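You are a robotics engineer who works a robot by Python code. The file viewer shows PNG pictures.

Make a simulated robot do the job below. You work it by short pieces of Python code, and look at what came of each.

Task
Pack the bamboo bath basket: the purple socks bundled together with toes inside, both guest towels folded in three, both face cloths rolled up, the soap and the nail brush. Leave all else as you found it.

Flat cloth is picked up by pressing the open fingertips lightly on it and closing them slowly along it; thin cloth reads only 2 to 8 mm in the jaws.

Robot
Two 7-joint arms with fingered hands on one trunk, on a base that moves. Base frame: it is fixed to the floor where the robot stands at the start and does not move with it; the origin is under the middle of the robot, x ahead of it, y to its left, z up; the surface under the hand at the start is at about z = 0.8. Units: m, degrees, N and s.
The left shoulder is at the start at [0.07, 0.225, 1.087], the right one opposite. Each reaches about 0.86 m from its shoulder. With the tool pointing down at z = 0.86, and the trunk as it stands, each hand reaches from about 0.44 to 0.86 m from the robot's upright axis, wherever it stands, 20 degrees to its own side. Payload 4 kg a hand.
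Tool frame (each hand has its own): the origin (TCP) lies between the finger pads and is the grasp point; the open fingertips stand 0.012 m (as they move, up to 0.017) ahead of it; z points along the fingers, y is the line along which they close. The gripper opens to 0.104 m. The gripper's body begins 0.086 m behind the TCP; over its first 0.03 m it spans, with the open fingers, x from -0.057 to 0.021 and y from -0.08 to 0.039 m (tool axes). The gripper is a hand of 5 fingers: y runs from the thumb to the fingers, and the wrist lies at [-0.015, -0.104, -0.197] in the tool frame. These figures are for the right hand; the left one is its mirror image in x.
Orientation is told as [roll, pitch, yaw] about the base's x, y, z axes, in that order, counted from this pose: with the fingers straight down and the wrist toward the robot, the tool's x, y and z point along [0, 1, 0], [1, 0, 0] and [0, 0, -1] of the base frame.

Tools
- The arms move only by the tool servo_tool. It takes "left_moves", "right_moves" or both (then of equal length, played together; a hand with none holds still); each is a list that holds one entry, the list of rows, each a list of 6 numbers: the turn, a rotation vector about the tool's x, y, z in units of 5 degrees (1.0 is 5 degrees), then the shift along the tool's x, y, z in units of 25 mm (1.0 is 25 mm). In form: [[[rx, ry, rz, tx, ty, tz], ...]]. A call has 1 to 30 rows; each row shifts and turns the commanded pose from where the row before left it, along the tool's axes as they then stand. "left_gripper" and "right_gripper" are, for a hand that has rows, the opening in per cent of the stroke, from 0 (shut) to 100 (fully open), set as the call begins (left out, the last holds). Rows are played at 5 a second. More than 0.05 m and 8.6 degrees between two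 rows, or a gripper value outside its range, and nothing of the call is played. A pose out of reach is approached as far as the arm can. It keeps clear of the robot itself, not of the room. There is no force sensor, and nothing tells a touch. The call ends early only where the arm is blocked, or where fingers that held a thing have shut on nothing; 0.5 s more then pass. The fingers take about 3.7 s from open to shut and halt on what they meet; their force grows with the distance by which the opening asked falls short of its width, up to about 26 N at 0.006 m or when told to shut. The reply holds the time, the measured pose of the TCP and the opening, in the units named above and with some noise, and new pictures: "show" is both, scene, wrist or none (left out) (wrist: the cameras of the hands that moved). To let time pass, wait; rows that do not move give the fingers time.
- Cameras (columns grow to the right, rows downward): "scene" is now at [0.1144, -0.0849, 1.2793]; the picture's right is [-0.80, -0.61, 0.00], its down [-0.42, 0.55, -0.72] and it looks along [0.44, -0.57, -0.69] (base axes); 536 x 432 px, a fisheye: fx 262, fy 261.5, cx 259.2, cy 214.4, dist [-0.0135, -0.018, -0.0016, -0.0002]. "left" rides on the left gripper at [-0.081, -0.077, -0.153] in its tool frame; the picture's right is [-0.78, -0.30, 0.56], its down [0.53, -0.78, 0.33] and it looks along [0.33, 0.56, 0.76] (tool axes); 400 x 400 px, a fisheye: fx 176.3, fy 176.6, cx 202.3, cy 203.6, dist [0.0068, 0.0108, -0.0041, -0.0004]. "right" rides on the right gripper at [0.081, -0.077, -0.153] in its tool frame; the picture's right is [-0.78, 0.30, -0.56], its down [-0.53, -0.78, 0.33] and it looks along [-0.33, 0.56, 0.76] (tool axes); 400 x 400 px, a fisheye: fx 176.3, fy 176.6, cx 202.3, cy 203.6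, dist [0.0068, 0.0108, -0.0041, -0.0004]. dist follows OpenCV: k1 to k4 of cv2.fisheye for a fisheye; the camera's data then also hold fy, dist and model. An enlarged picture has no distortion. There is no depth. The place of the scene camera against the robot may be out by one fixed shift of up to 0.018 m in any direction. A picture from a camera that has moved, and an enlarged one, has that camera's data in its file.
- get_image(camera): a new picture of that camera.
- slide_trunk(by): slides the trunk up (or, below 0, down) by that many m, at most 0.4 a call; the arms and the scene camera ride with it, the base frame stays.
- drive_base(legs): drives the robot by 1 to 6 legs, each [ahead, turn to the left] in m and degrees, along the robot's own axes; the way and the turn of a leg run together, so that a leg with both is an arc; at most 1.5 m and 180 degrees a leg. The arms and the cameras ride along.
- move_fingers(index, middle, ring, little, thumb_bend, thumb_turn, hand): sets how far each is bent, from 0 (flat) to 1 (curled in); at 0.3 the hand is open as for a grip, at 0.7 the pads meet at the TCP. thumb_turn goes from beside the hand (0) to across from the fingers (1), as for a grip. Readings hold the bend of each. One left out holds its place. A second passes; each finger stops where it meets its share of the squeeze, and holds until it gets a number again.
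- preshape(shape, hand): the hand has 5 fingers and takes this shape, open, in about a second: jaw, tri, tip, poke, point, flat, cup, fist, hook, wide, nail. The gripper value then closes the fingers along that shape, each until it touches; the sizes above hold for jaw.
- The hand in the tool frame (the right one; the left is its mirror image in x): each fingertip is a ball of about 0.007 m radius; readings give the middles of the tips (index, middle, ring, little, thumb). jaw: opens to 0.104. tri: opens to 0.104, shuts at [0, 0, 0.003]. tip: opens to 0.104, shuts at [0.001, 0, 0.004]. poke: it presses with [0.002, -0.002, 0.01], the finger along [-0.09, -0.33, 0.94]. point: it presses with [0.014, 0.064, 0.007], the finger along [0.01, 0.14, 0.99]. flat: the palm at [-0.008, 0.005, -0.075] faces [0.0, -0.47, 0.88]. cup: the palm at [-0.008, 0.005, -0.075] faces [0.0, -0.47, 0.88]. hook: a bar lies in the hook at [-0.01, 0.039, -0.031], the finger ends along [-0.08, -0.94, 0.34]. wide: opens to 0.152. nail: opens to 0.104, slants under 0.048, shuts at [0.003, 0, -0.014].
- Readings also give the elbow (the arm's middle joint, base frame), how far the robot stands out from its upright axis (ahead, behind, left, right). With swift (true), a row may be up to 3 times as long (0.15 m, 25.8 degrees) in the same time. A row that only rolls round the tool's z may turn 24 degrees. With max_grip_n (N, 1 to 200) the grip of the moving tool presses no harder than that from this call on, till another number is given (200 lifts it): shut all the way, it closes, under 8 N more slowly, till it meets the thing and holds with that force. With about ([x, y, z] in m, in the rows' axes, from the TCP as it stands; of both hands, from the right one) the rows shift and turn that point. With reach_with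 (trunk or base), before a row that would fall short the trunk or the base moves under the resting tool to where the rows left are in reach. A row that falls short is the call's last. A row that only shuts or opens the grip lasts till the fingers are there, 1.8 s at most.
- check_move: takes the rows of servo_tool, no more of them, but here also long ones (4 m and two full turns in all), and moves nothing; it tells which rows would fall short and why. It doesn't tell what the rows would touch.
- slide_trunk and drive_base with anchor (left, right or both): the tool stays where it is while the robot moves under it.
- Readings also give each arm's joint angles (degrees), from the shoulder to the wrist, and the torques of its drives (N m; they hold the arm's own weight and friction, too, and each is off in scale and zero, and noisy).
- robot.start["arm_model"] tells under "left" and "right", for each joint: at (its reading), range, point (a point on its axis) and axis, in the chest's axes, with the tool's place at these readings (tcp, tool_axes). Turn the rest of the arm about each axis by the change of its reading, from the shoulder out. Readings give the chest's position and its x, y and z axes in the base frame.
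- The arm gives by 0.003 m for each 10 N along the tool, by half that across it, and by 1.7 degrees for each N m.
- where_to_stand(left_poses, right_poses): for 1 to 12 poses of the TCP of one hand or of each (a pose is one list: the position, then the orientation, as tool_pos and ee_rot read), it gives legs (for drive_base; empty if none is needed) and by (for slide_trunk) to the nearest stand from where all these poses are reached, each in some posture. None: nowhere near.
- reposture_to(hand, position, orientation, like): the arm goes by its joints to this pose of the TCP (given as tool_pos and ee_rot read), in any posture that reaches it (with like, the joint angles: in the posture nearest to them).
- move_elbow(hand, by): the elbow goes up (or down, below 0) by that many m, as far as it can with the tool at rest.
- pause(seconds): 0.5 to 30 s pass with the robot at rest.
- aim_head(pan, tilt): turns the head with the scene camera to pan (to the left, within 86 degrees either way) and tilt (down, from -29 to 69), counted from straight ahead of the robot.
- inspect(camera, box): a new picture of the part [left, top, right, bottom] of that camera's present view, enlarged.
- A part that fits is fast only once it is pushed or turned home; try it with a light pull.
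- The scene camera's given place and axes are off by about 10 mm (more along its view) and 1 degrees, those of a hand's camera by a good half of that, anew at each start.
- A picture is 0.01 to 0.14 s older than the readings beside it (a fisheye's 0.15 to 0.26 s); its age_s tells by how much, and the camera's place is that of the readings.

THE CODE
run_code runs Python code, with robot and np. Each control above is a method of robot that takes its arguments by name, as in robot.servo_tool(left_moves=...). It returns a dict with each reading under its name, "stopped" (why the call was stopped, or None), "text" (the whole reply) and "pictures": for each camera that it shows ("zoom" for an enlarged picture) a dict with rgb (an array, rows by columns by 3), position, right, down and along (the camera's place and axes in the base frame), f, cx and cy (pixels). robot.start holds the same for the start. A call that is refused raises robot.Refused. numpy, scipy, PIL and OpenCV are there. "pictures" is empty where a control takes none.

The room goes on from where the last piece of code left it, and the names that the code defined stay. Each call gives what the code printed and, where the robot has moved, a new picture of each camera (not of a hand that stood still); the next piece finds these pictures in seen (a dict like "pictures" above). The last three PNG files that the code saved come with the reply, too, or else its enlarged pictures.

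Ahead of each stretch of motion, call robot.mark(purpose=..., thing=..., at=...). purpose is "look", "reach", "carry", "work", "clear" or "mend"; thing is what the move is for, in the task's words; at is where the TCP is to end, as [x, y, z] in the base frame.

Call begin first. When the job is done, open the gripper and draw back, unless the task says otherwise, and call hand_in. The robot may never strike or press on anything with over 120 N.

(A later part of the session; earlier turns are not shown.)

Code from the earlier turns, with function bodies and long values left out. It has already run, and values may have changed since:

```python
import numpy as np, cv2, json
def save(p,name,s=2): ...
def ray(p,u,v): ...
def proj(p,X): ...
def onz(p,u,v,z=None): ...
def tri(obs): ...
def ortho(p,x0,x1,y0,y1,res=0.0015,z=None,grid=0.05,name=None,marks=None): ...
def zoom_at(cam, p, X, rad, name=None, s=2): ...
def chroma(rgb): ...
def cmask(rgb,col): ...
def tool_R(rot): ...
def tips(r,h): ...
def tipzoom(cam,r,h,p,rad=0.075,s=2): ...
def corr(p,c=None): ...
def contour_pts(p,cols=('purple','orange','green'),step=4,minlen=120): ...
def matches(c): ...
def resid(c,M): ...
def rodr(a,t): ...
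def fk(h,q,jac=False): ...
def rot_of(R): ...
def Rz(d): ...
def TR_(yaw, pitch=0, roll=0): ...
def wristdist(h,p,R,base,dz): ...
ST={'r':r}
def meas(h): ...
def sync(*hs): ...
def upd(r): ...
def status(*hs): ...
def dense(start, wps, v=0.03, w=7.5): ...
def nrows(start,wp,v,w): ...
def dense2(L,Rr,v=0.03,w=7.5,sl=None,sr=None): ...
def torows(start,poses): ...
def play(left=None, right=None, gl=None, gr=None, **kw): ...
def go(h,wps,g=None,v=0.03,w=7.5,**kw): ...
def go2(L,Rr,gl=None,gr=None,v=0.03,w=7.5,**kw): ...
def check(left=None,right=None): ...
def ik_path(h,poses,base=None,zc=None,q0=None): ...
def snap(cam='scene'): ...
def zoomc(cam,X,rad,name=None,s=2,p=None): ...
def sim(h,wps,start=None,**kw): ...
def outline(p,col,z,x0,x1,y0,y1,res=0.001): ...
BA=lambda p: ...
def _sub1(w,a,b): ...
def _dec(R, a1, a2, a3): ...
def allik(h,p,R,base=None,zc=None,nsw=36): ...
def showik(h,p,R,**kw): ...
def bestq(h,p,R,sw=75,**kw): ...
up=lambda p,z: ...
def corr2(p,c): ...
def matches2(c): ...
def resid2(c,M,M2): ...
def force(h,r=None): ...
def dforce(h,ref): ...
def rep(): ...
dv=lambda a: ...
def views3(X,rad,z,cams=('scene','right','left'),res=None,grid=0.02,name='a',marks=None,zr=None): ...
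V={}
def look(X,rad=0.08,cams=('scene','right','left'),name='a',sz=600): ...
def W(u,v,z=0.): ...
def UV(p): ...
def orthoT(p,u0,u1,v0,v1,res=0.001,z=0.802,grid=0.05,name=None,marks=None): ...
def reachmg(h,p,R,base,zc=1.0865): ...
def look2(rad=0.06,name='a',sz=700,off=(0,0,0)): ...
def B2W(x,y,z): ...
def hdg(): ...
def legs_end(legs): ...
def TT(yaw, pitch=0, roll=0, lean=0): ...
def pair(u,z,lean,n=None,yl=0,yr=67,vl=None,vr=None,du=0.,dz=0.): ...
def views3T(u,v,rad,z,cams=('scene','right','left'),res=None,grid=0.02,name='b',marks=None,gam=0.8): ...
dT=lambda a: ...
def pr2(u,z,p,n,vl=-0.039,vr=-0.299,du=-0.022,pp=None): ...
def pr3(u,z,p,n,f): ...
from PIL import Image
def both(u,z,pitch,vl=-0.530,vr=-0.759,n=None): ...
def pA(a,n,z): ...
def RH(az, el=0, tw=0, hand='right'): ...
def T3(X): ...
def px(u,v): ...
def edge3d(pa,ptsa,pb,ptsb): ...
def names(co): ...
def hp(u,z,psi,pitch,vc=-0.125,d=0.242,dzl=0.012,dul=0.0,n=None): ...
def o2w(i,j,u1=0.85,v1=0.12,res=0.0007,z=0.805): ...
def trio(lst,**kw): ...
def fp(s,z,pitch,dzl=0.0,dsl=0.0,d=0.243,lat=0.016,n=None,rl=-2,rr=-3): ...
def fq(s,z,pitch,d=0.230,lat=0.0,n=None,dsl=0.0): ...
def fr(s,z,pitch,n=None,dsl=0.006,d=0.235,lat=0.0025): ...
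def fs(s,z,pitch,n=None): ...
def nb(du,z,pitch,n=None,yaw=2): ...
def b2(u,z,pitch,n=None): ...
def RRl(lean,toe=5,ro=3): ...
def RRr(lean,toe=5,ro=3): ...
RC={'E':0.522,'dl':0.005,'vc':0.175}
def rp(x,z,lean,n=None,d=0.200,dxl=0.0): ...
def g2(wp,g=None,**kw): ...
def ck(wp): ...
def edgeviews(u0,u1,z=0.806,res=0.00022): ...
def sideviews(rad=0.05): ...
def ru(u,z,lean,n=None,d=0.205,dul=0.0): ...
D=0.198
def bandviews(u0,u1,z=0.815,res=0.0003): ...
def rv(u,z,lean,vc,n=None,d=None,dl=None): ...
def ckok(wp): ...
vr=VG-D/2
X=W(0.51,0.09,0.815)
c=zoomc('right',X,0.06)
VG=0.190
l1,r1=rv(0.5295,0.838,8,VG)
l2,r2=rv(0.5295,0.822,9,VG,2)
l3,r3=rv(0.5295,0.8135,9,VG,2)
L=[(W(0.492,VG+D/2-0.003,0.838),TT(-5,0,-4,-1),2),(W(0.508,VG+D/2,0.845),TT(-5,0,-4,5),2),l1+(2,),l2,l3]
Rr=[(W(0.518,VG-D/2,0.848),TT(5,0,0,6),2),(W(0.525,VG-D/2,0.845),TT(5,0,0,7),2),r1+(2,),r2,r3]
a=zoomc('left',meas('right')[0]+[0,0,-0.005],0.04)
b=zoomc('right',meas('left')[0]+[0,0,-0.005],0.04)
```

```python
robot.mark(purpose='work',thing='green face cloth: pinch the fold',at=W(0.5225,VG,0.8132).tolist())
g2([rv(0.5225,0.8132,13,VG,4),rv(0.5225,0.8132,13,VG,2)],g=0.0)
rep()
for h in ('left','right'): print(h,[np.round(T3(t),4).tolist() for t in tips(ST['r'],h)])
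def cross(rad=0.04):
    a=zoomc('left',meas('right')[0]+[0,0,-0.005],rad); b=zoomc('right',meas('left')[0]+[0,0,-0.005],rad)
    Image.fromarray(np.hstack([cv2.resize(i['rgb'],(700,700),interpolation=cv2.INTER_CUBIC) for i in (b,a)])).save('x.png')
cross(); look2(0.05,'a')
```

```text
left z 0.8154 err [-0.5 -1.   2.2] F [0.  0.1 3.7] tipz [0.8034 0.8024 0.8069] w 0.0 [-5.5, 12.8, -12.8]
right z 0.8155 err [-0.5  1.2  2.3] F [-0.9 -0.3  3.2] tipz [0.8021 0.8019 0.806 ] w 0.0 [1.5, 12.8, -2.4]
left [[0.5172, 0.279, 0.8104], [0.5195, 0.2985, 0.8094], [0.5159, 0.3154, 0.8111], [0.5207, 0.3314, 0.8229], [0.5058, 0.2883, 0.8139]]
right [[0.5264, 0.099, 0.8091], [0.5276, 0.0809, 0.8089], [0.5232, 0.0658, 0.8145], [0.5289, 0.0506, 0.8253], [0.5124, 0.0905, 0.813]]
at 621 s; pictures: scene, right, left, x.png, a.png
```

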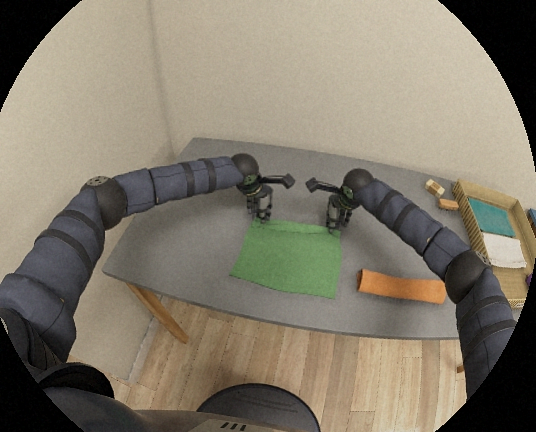

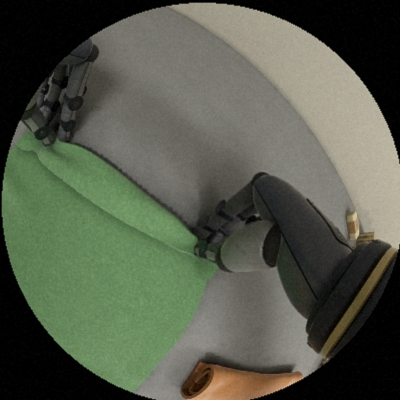

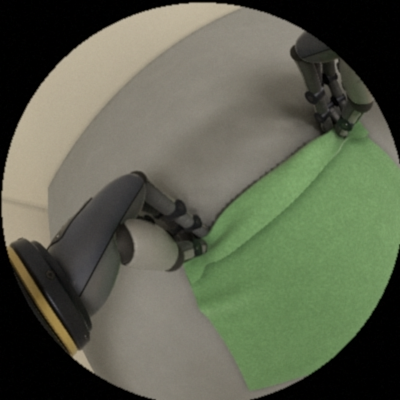

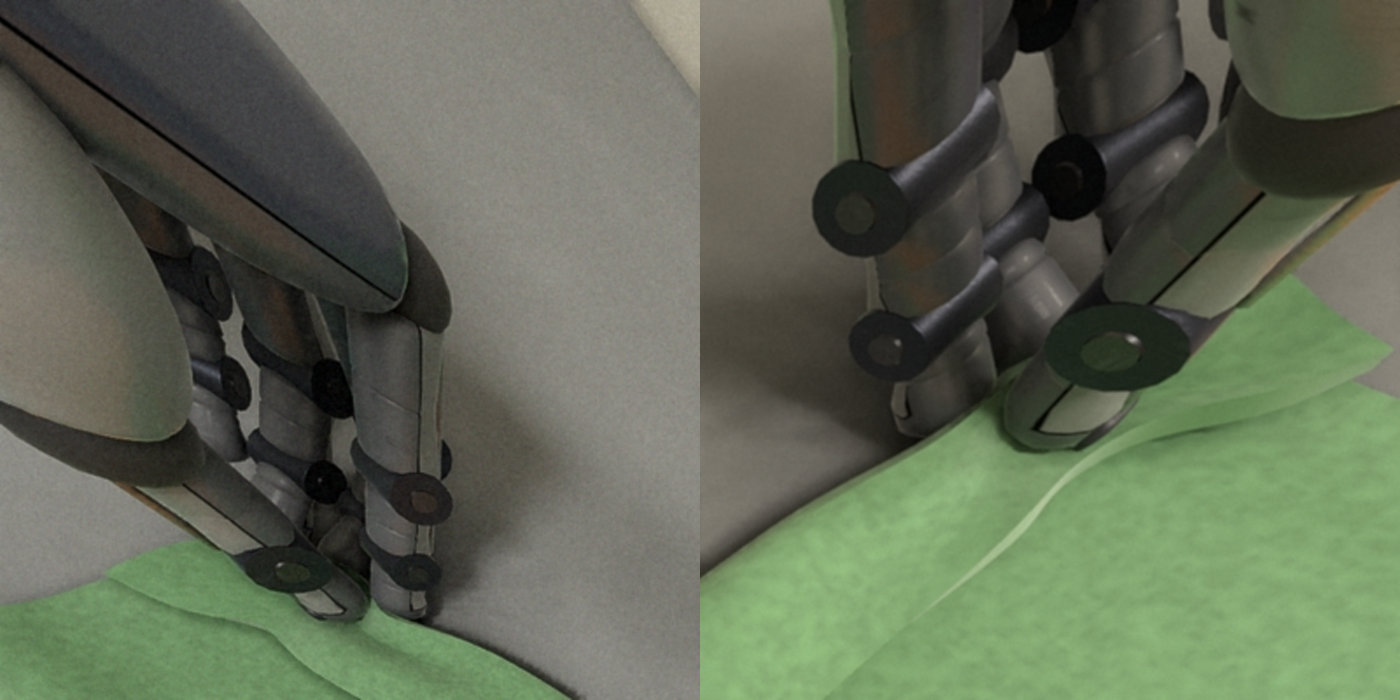

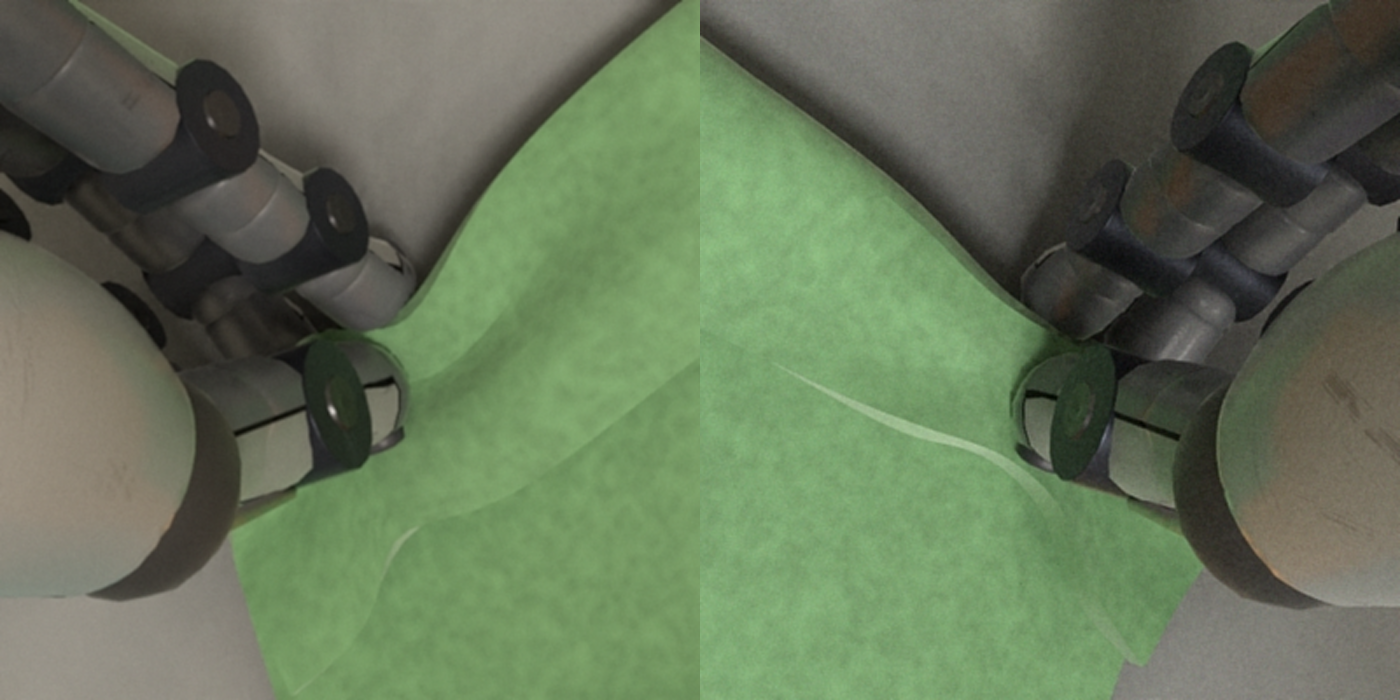

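```python
robot.mark(purpose='work',thing='green face cloth: roll it a half turn',at=W(0.508,VG,0.840).tolist())
g2([rv(0.519,0.828,2,VG),rv(0.508,0.840,-12,VG)],v=0.012,w=6)
rep()
for h in ('left','right'): print(h,[np.round(T3(t),4).tolist() for t in tips(ST['r'],h)])
cross(0.05); look2(0.07,'a')
```

```text
left z 0.8401 err [-0.2 -1.   0.1] F [0.7 0.2 1.1] tipz [0.8297 0.8299 0.8289] w 0.0 [-3.0, -11.8, -12.8]
right z 0.8405 err [0.2 0.6 0.5] F [-0.4 -0.4  1.2] tipz [0.8294 0.8288 0.8277] w 0.0 [-0.6, -11.8, -2.5]
left [[0.506, 0.28, 0.8367], [0.5072, 0.2988, 0.8369], [0.5033, 0.3154, 0.8371], [0.5027, 0.3313, 0.8499], [0.4935, 0.2882, 0.8359]]
right [[0.5153, 0.0984, 0.8364], [0.5174, 0.0803, 0.8358], [0.5099, 0.0653, 0.8401], [0.5105, 0.0501, 0.8523], [0.5013, 0.0908, 0.8347]]
at 623 s; pictures: scene, right, left, x.png, a.png
```

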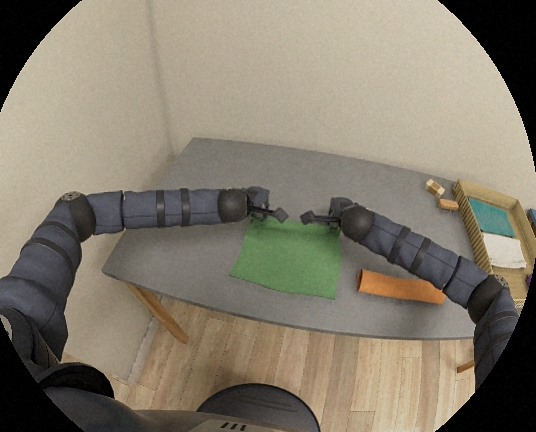

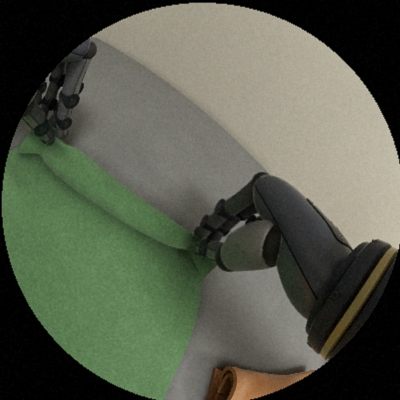

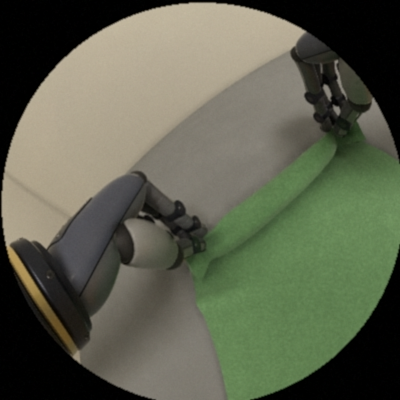

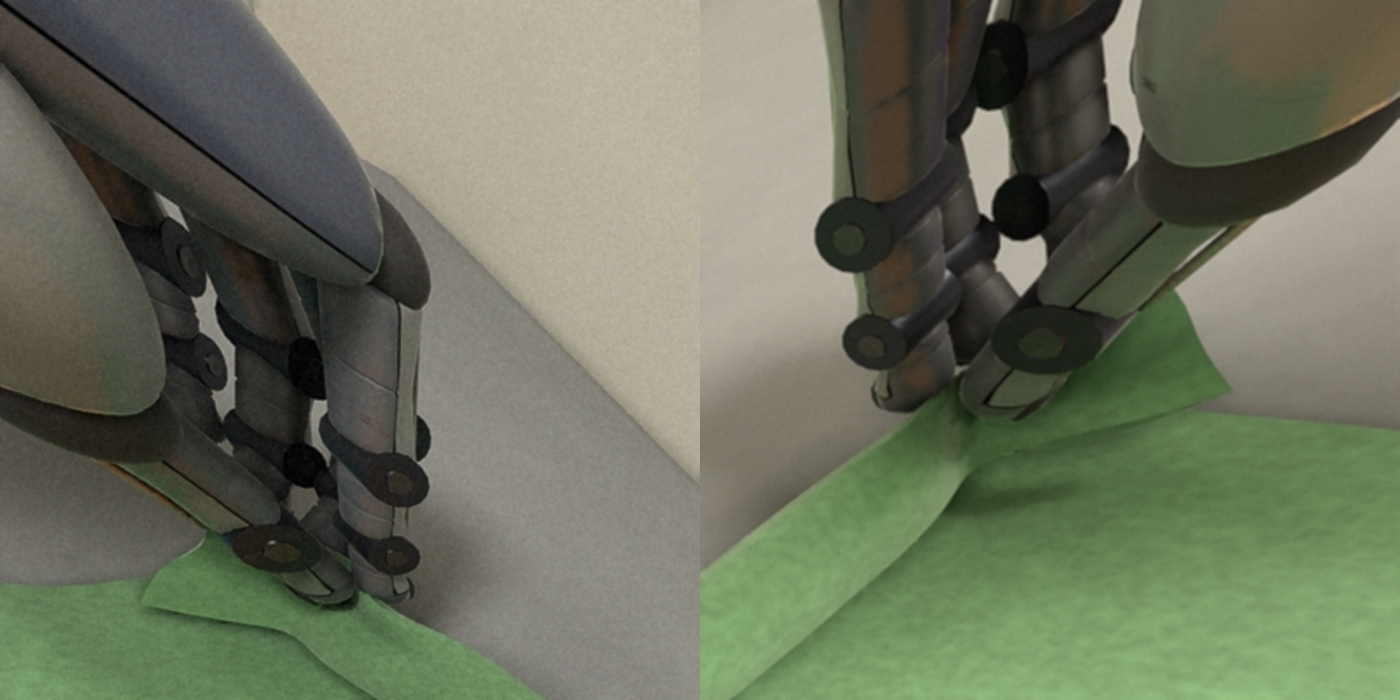

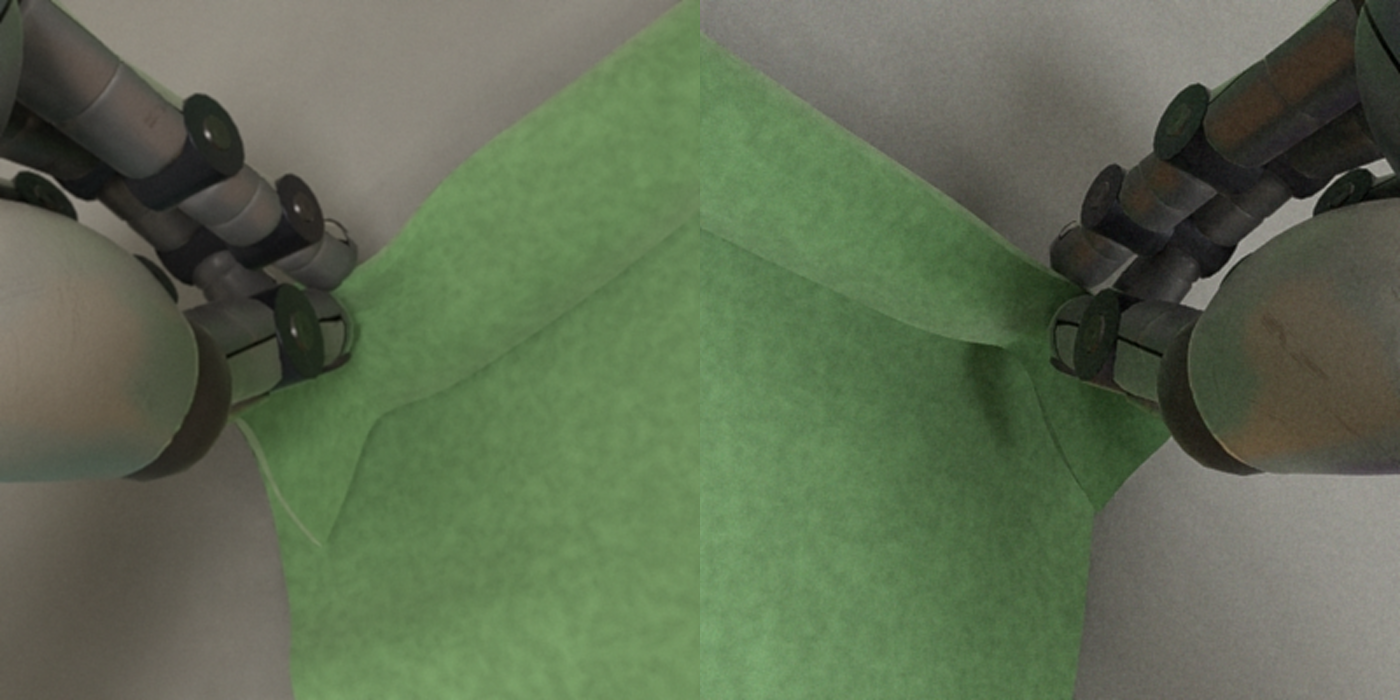

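```python
wp=[rv(0.497,0.850,-28,VG),rv(0.478,0.848,-40,VG),rv(0.464,0.838,-43,VG)]
if ckok(wp):
    robot.mark(purpose='work',thing='green face cloth: roll it a half turn',at=W(0.464,VG,0.838).tolist())
    g2(wp,v=0.012,w=6)
    rep()
    for h in ('left','right'): print(h,[np.round(T3(t),4).tolist() for t in tips(ST['r'],h)])
    cross(0.05); look2(0.07,'a')
```

```text
['every row is in reach']
left z 0.8383 err [-0.6 -0.8  0.3] F [13.3 -6.4 -3.1] tipz [0.8316 0.8316 0.8252] w 0.0 [0.1, -42.8, -13.9]
right z 0.8386 err [-0.1  0.5  0.6] F [11.8  2.1 -2.2] tipz [0.8332 0.832  0.8242] w 0.0 [-4.0, -42.7, -1.1]
left [[0.4625, 0.2803, 0.8386], [0.4649, 0.3001, 0.8386], [0.4598, 0.3157, 0.8372], [0.4526, 0.3316, 0.8478], [0.4532, 0.288, 0.8322]]
right [[0.4726, 0.0982, 0.8402], [0.475, 0.087, 0.839], [0.4654, 0.0651, 0.8391], [0.4597, 0.0499, 0.8498], [0.4617, 0.0905, 0.8312]]
at 625 s; pictures: scene, right, left, x.png, a.png
```

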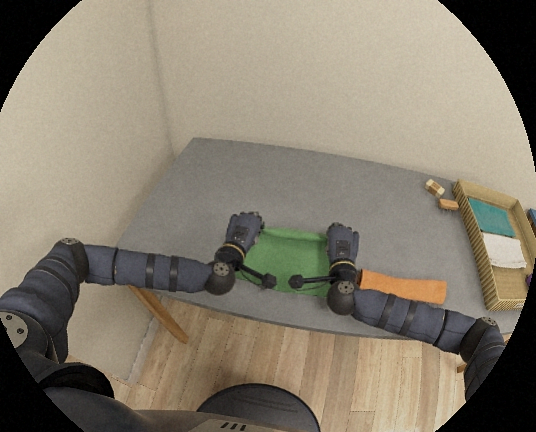

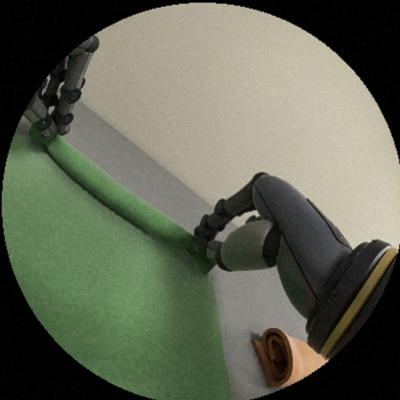

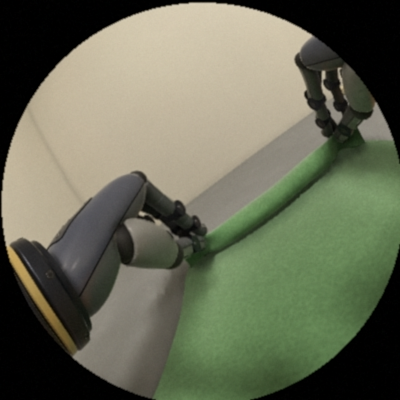

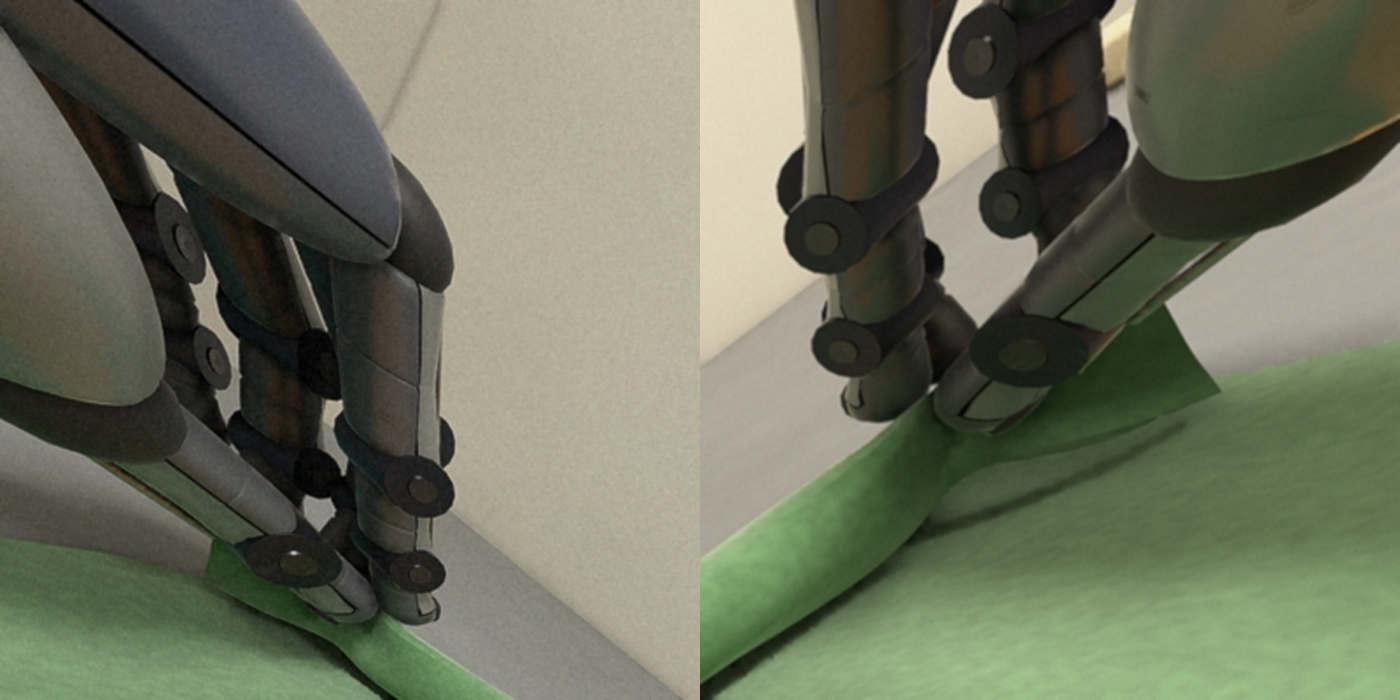

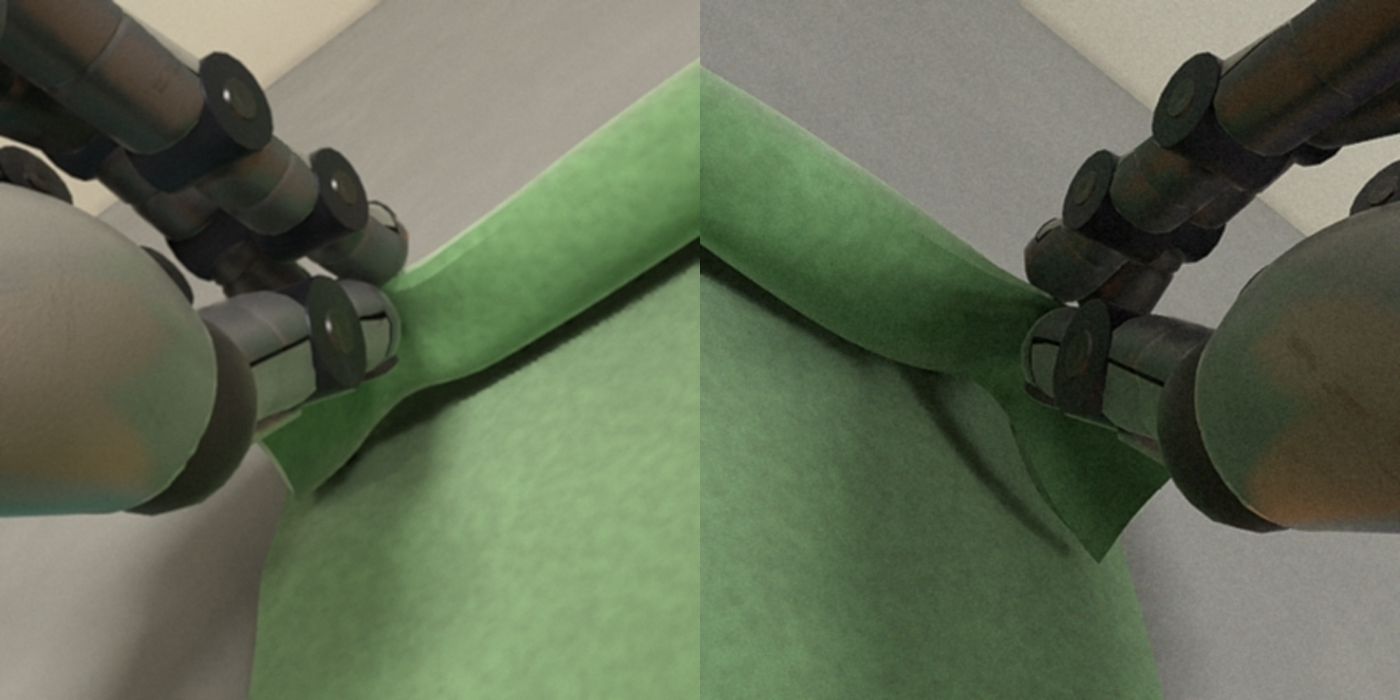

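```python
wp=[rv(0.459,0.833,-45,VG,2),rv(0.448,0.8265,-46,VG,3)]
if ckok(wp):
    robot.mark(purpose='work',thing='green face cloth: roll it a half turn',at=W(0.448,VG,0.8265).tolist())
    g2(wp)
    rep()
    for h in ('left','right'): print(h,[np.round(T3(t),4).tolist() for t in tips(ST['r'],h)])
    cross(0.05); look2(0.07,'a')
    V['s']=zoomc('scene',W(0.47,VG,0.82),0.18,'s')
```

```text
['every row is in reach']
left z 0.8265 err [-0.4 -0.5  0. ] F [17.2 -8.5 -4. ] tipz [0.8201 0.8203 0.8132] w 0.0 [1.0, -45.7, -14.6]
right z 0.8265 err [0.1 0.4 0. ] F [11.3  1.4 -1.5] tipz [0.8215 0.8205 0.812 ] w 0.0 [-4.8, -45.5, -0.6]
left [[0.4467, 0.2806, 0.8271], [0.4491, 0.3004, 0.8273], [0.4441, 0.316, 0.8258], [0.4364, 0.3319, 0.8361], [0.4378, 0.2884, 0.8202]]
right [[0.4567, 0.0981, 0.8285], [0.4591, 0.0869, 0.8275], [0.4496, 0.065, 0.8272], [0.4433, 0.0499, 0.8377], [0.4462, 0.0904, 0.819]]
at 627 s; pictures: scene, right, left, x.png, a.png, s.png
```

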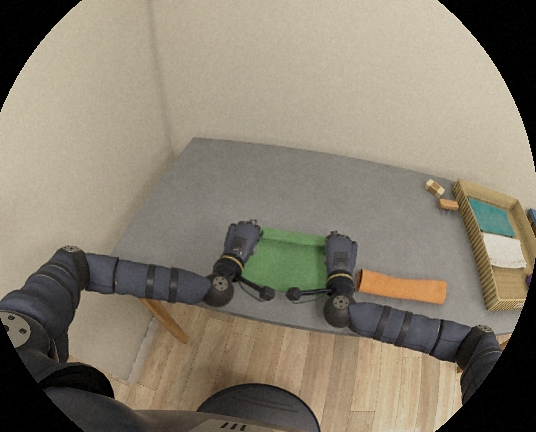

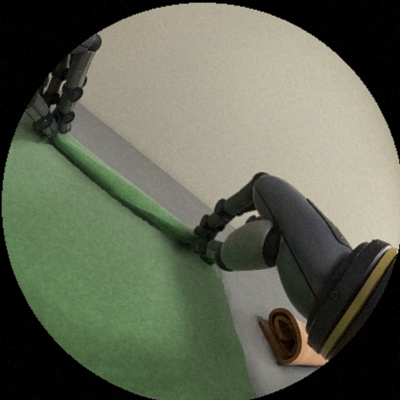

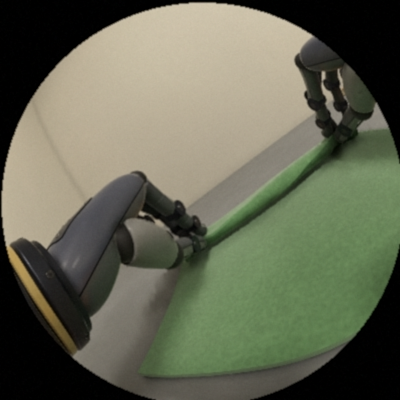

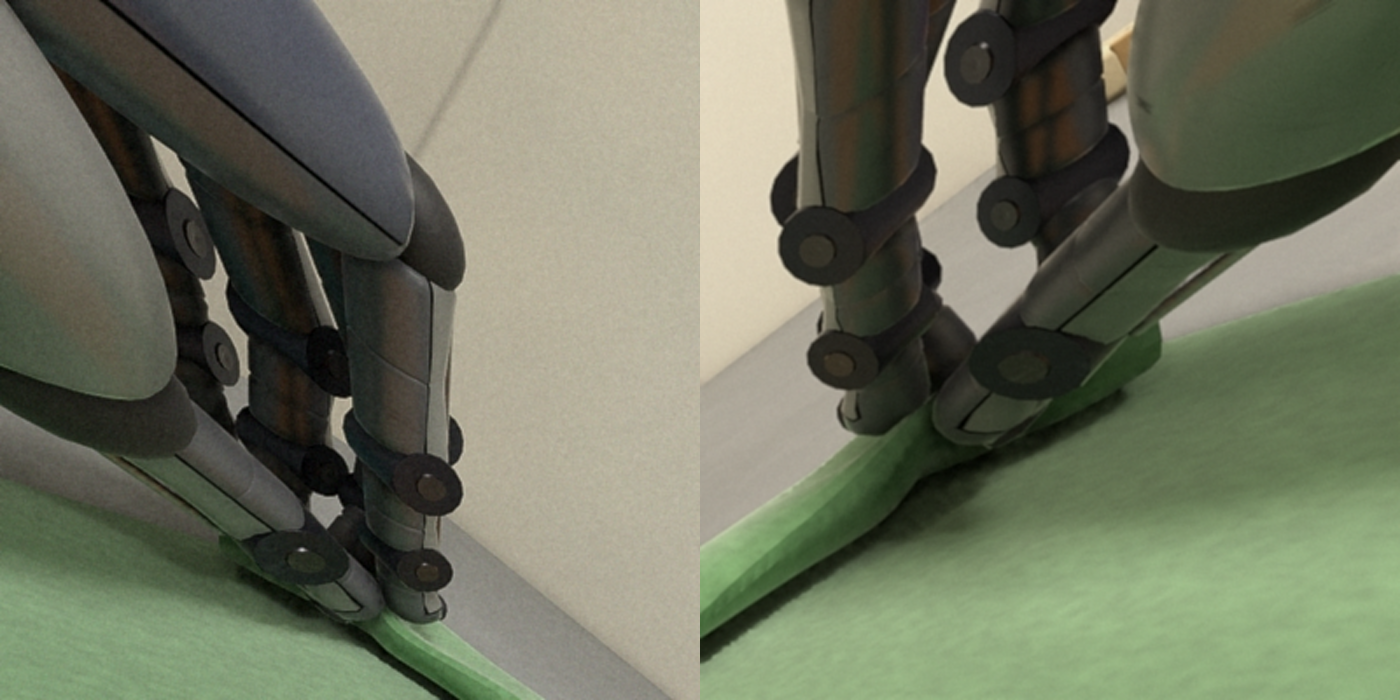

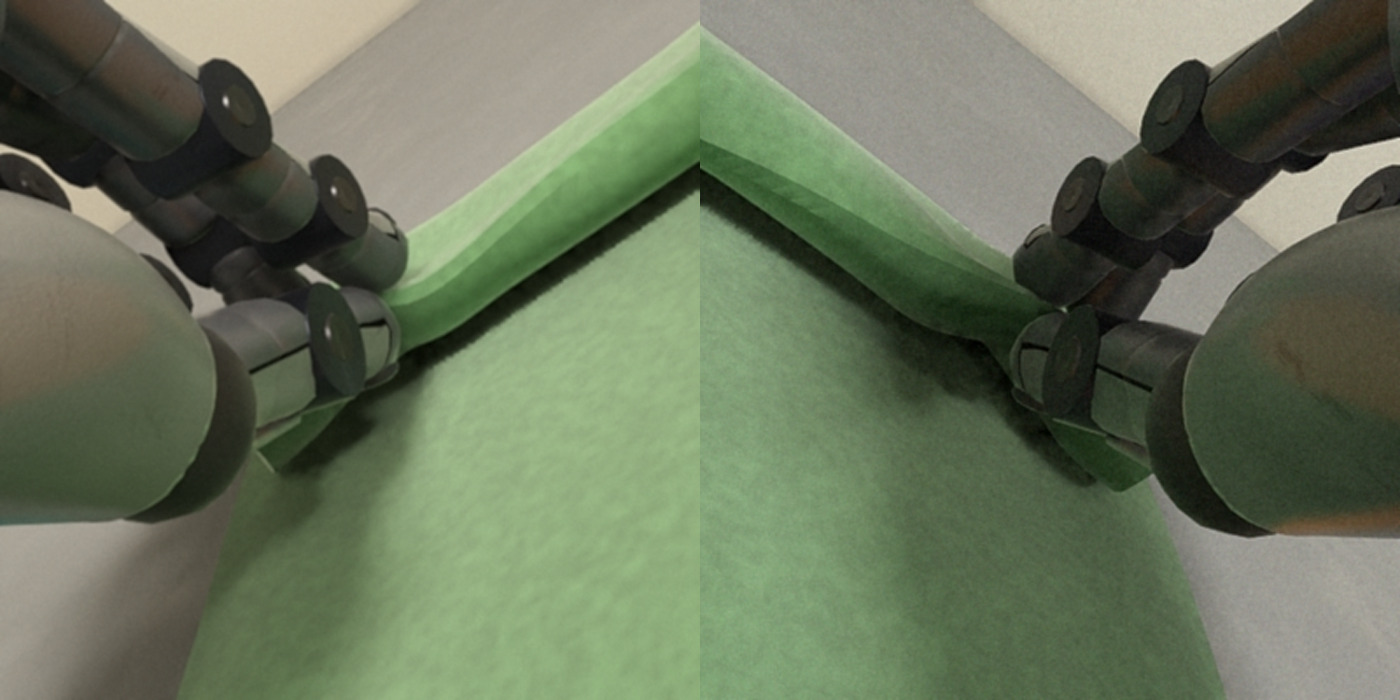

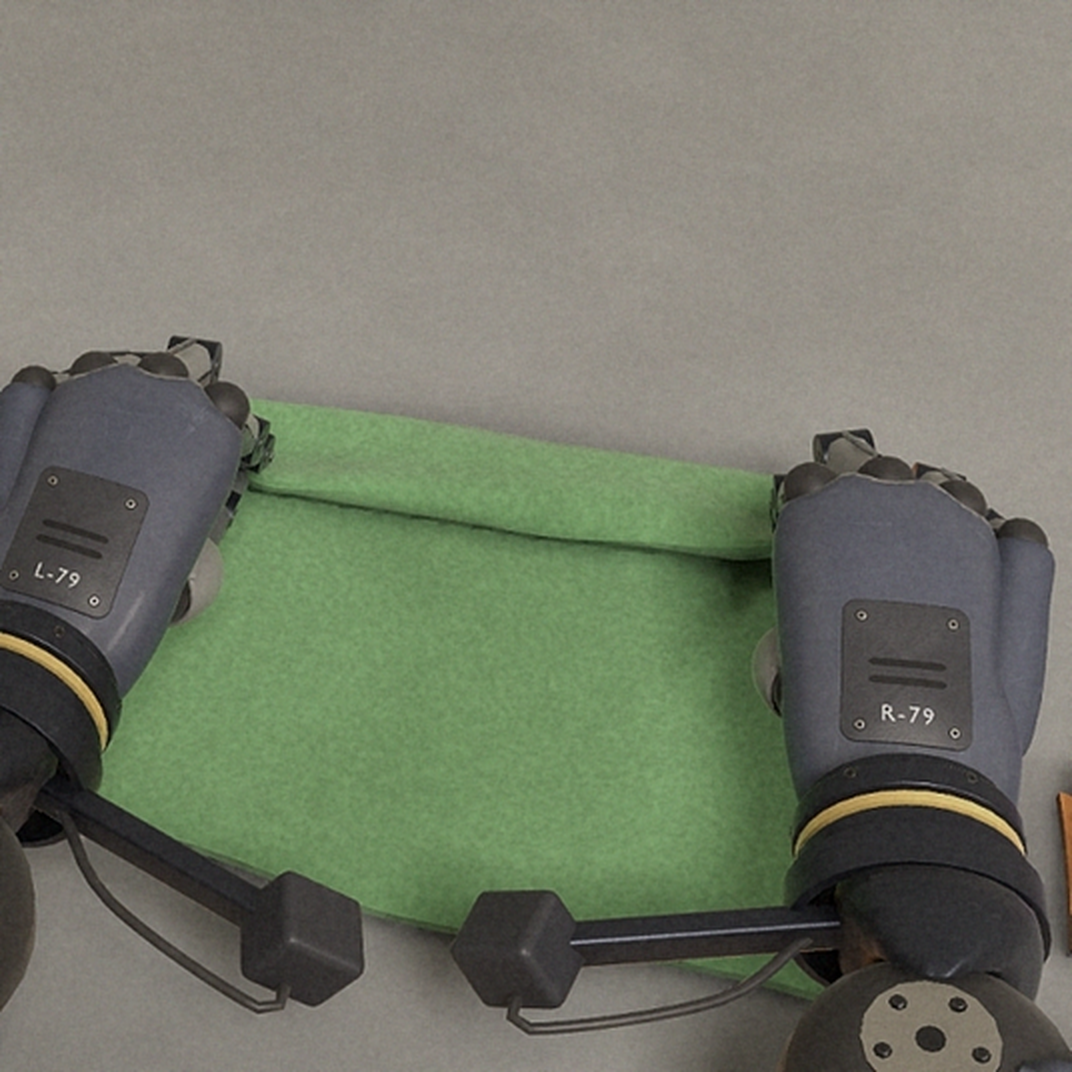

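```python
robot.mark(purpose='clear',thing='green face cloth roll',at=W(0.440,VG,0.8215).tolist())
g2([rv(0.447,0.8245,-36,VG,2),rv(0.440,0.8215,-6,VG,5),rv(0.440,0.8215,-6,VG,1)],g=0.022)
rep()
for h in ('left','right'): print(h,[np.round(T3(t),4).tolist() for t in tips(ST['r'],h)])
cross(0.05); look2(0.07,'a'); bandviews(0.38,0.54,z=0.814)
```

```text
left z 0.8225 err [-1.1 -0.1  1. ] F [ 4.7 -1.7  1.4] tipz [0.8134 0.8121 0.8107] w 0.0218 [-3.5, -5.9, -12.4]
right z 0.8219 err [-0.1  0.2  0.4] F [3.7 0.4 1. ] tipz [0.8133 0.8117 0.8095] w 0.0234 [-0.5, -6.1, -2.6]
left [[0.4482, 0.2813, 0.8204], [0.4499, 0.2978, 0.8191], [0.4503, 0.3143, 0.823], [0.4544, 0.3305, 0.8345], [0.4128, 0.2908, 0.8177]]
right [[0.4577, 0.0987, 0.8203], [0.4589, 0.0813, 0.8187], [0.4611, 0.0645, 0.8238], [0.4635, 0.0513, 0.8364], [0.4209, 0.0888, 0.8165]]
at 629 s; pictures: scene, right, left, x.png, a.png, bv.png
```

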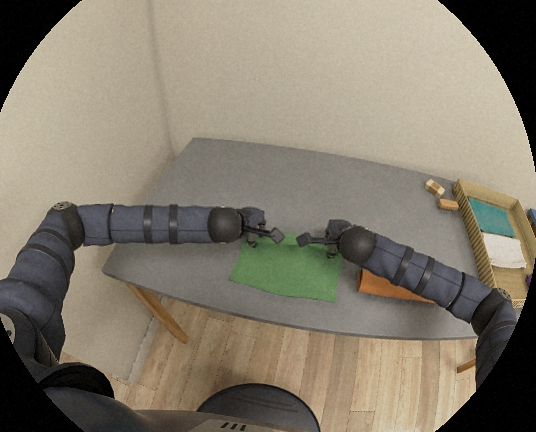

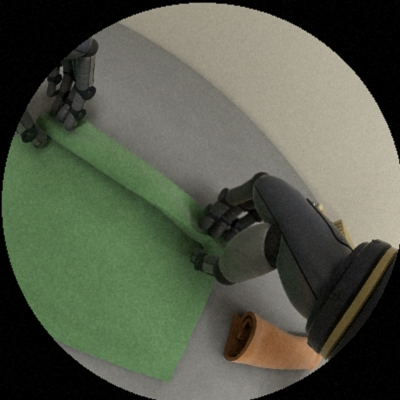

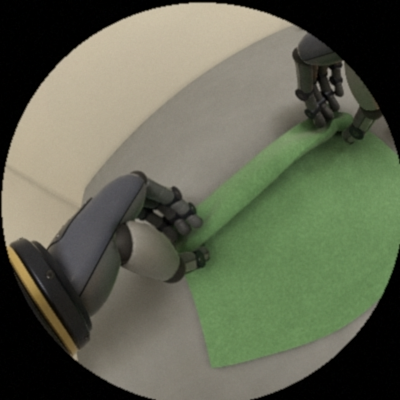

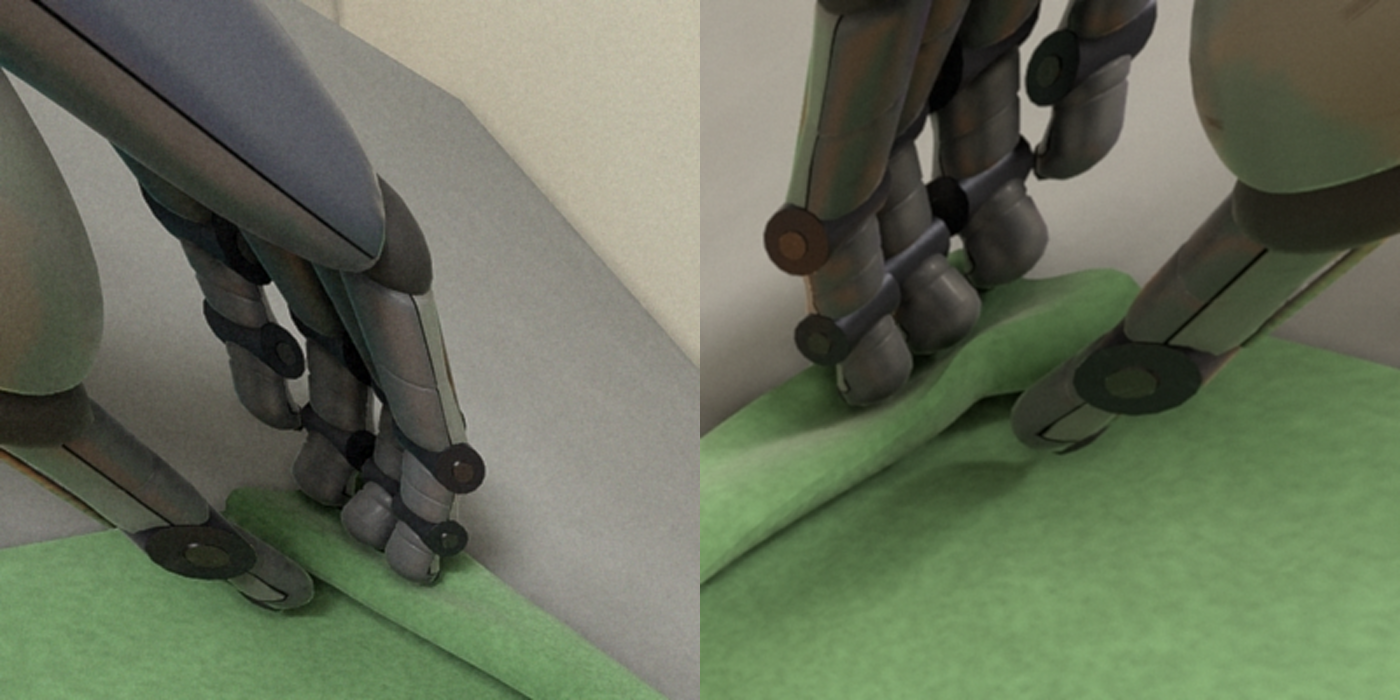

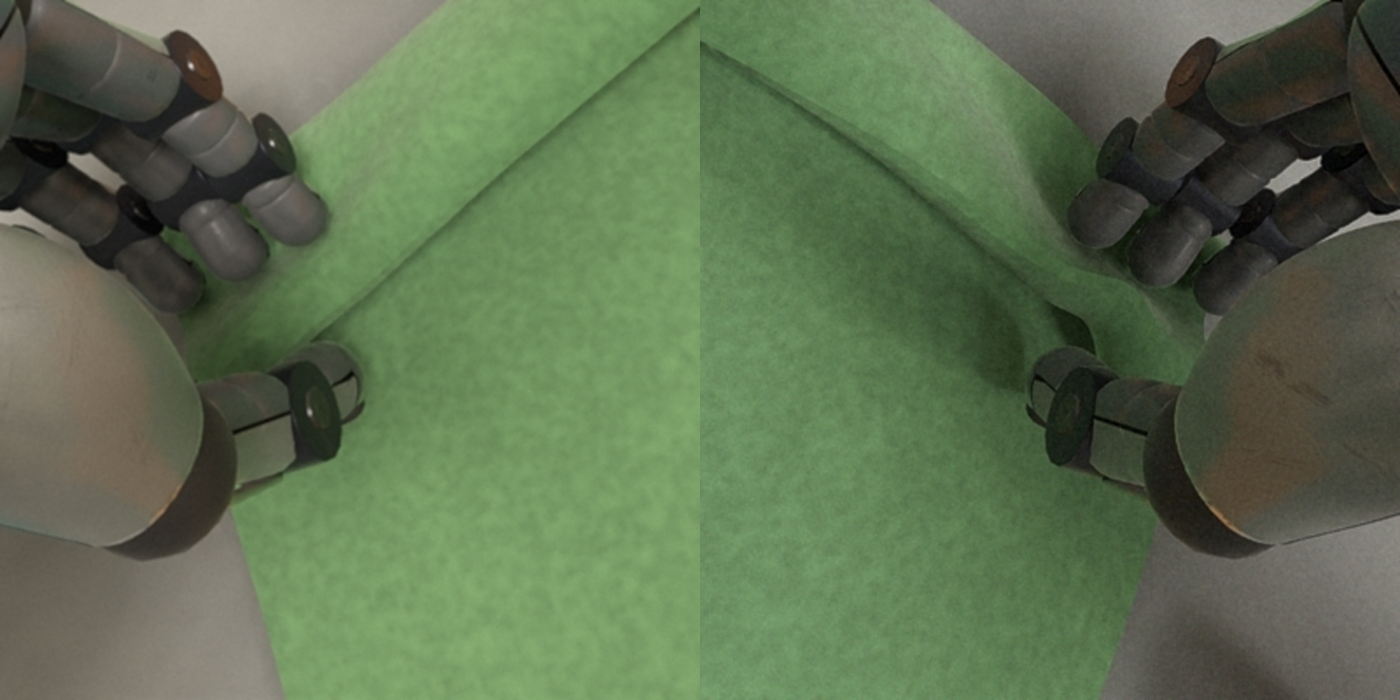

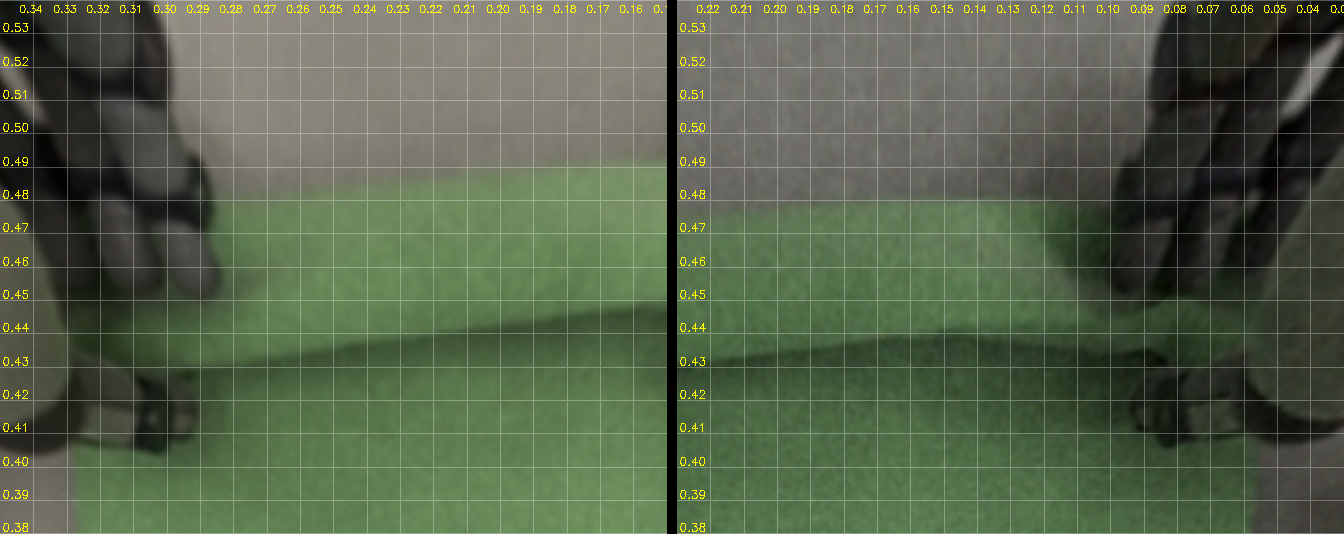

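```python
ims=[zoomc('left',W(0.435,0.26,0.81),0.04),zoomc('left',W(0.44,0.18,0.81),0.045),zoomc('right',W(0.44,0.11,0.81),0.04),zoomc('right',W(0.435,0.29,0.81),0.045),zoomc('right',W(0.44,0.2,0.81),0.045),zoomc('left',W(0.44,0.10,0.81),0.045)]
ims=[cv2.resize(i['rgb'],(520,520),interpolation=cv2.INTER_CUBIC) for i in ims]
Image.fromarray(np.vstack([np.hstack(ims[:3]),np.hstack(ims[3:])])).save('a.png')
p=snap('scene'); orthoT(p,0.22,0.56,0.0,0.38,res=0.0005,z=0.805,name='s')
```

```text
at 629 s; pictures: a.png, s.png
```

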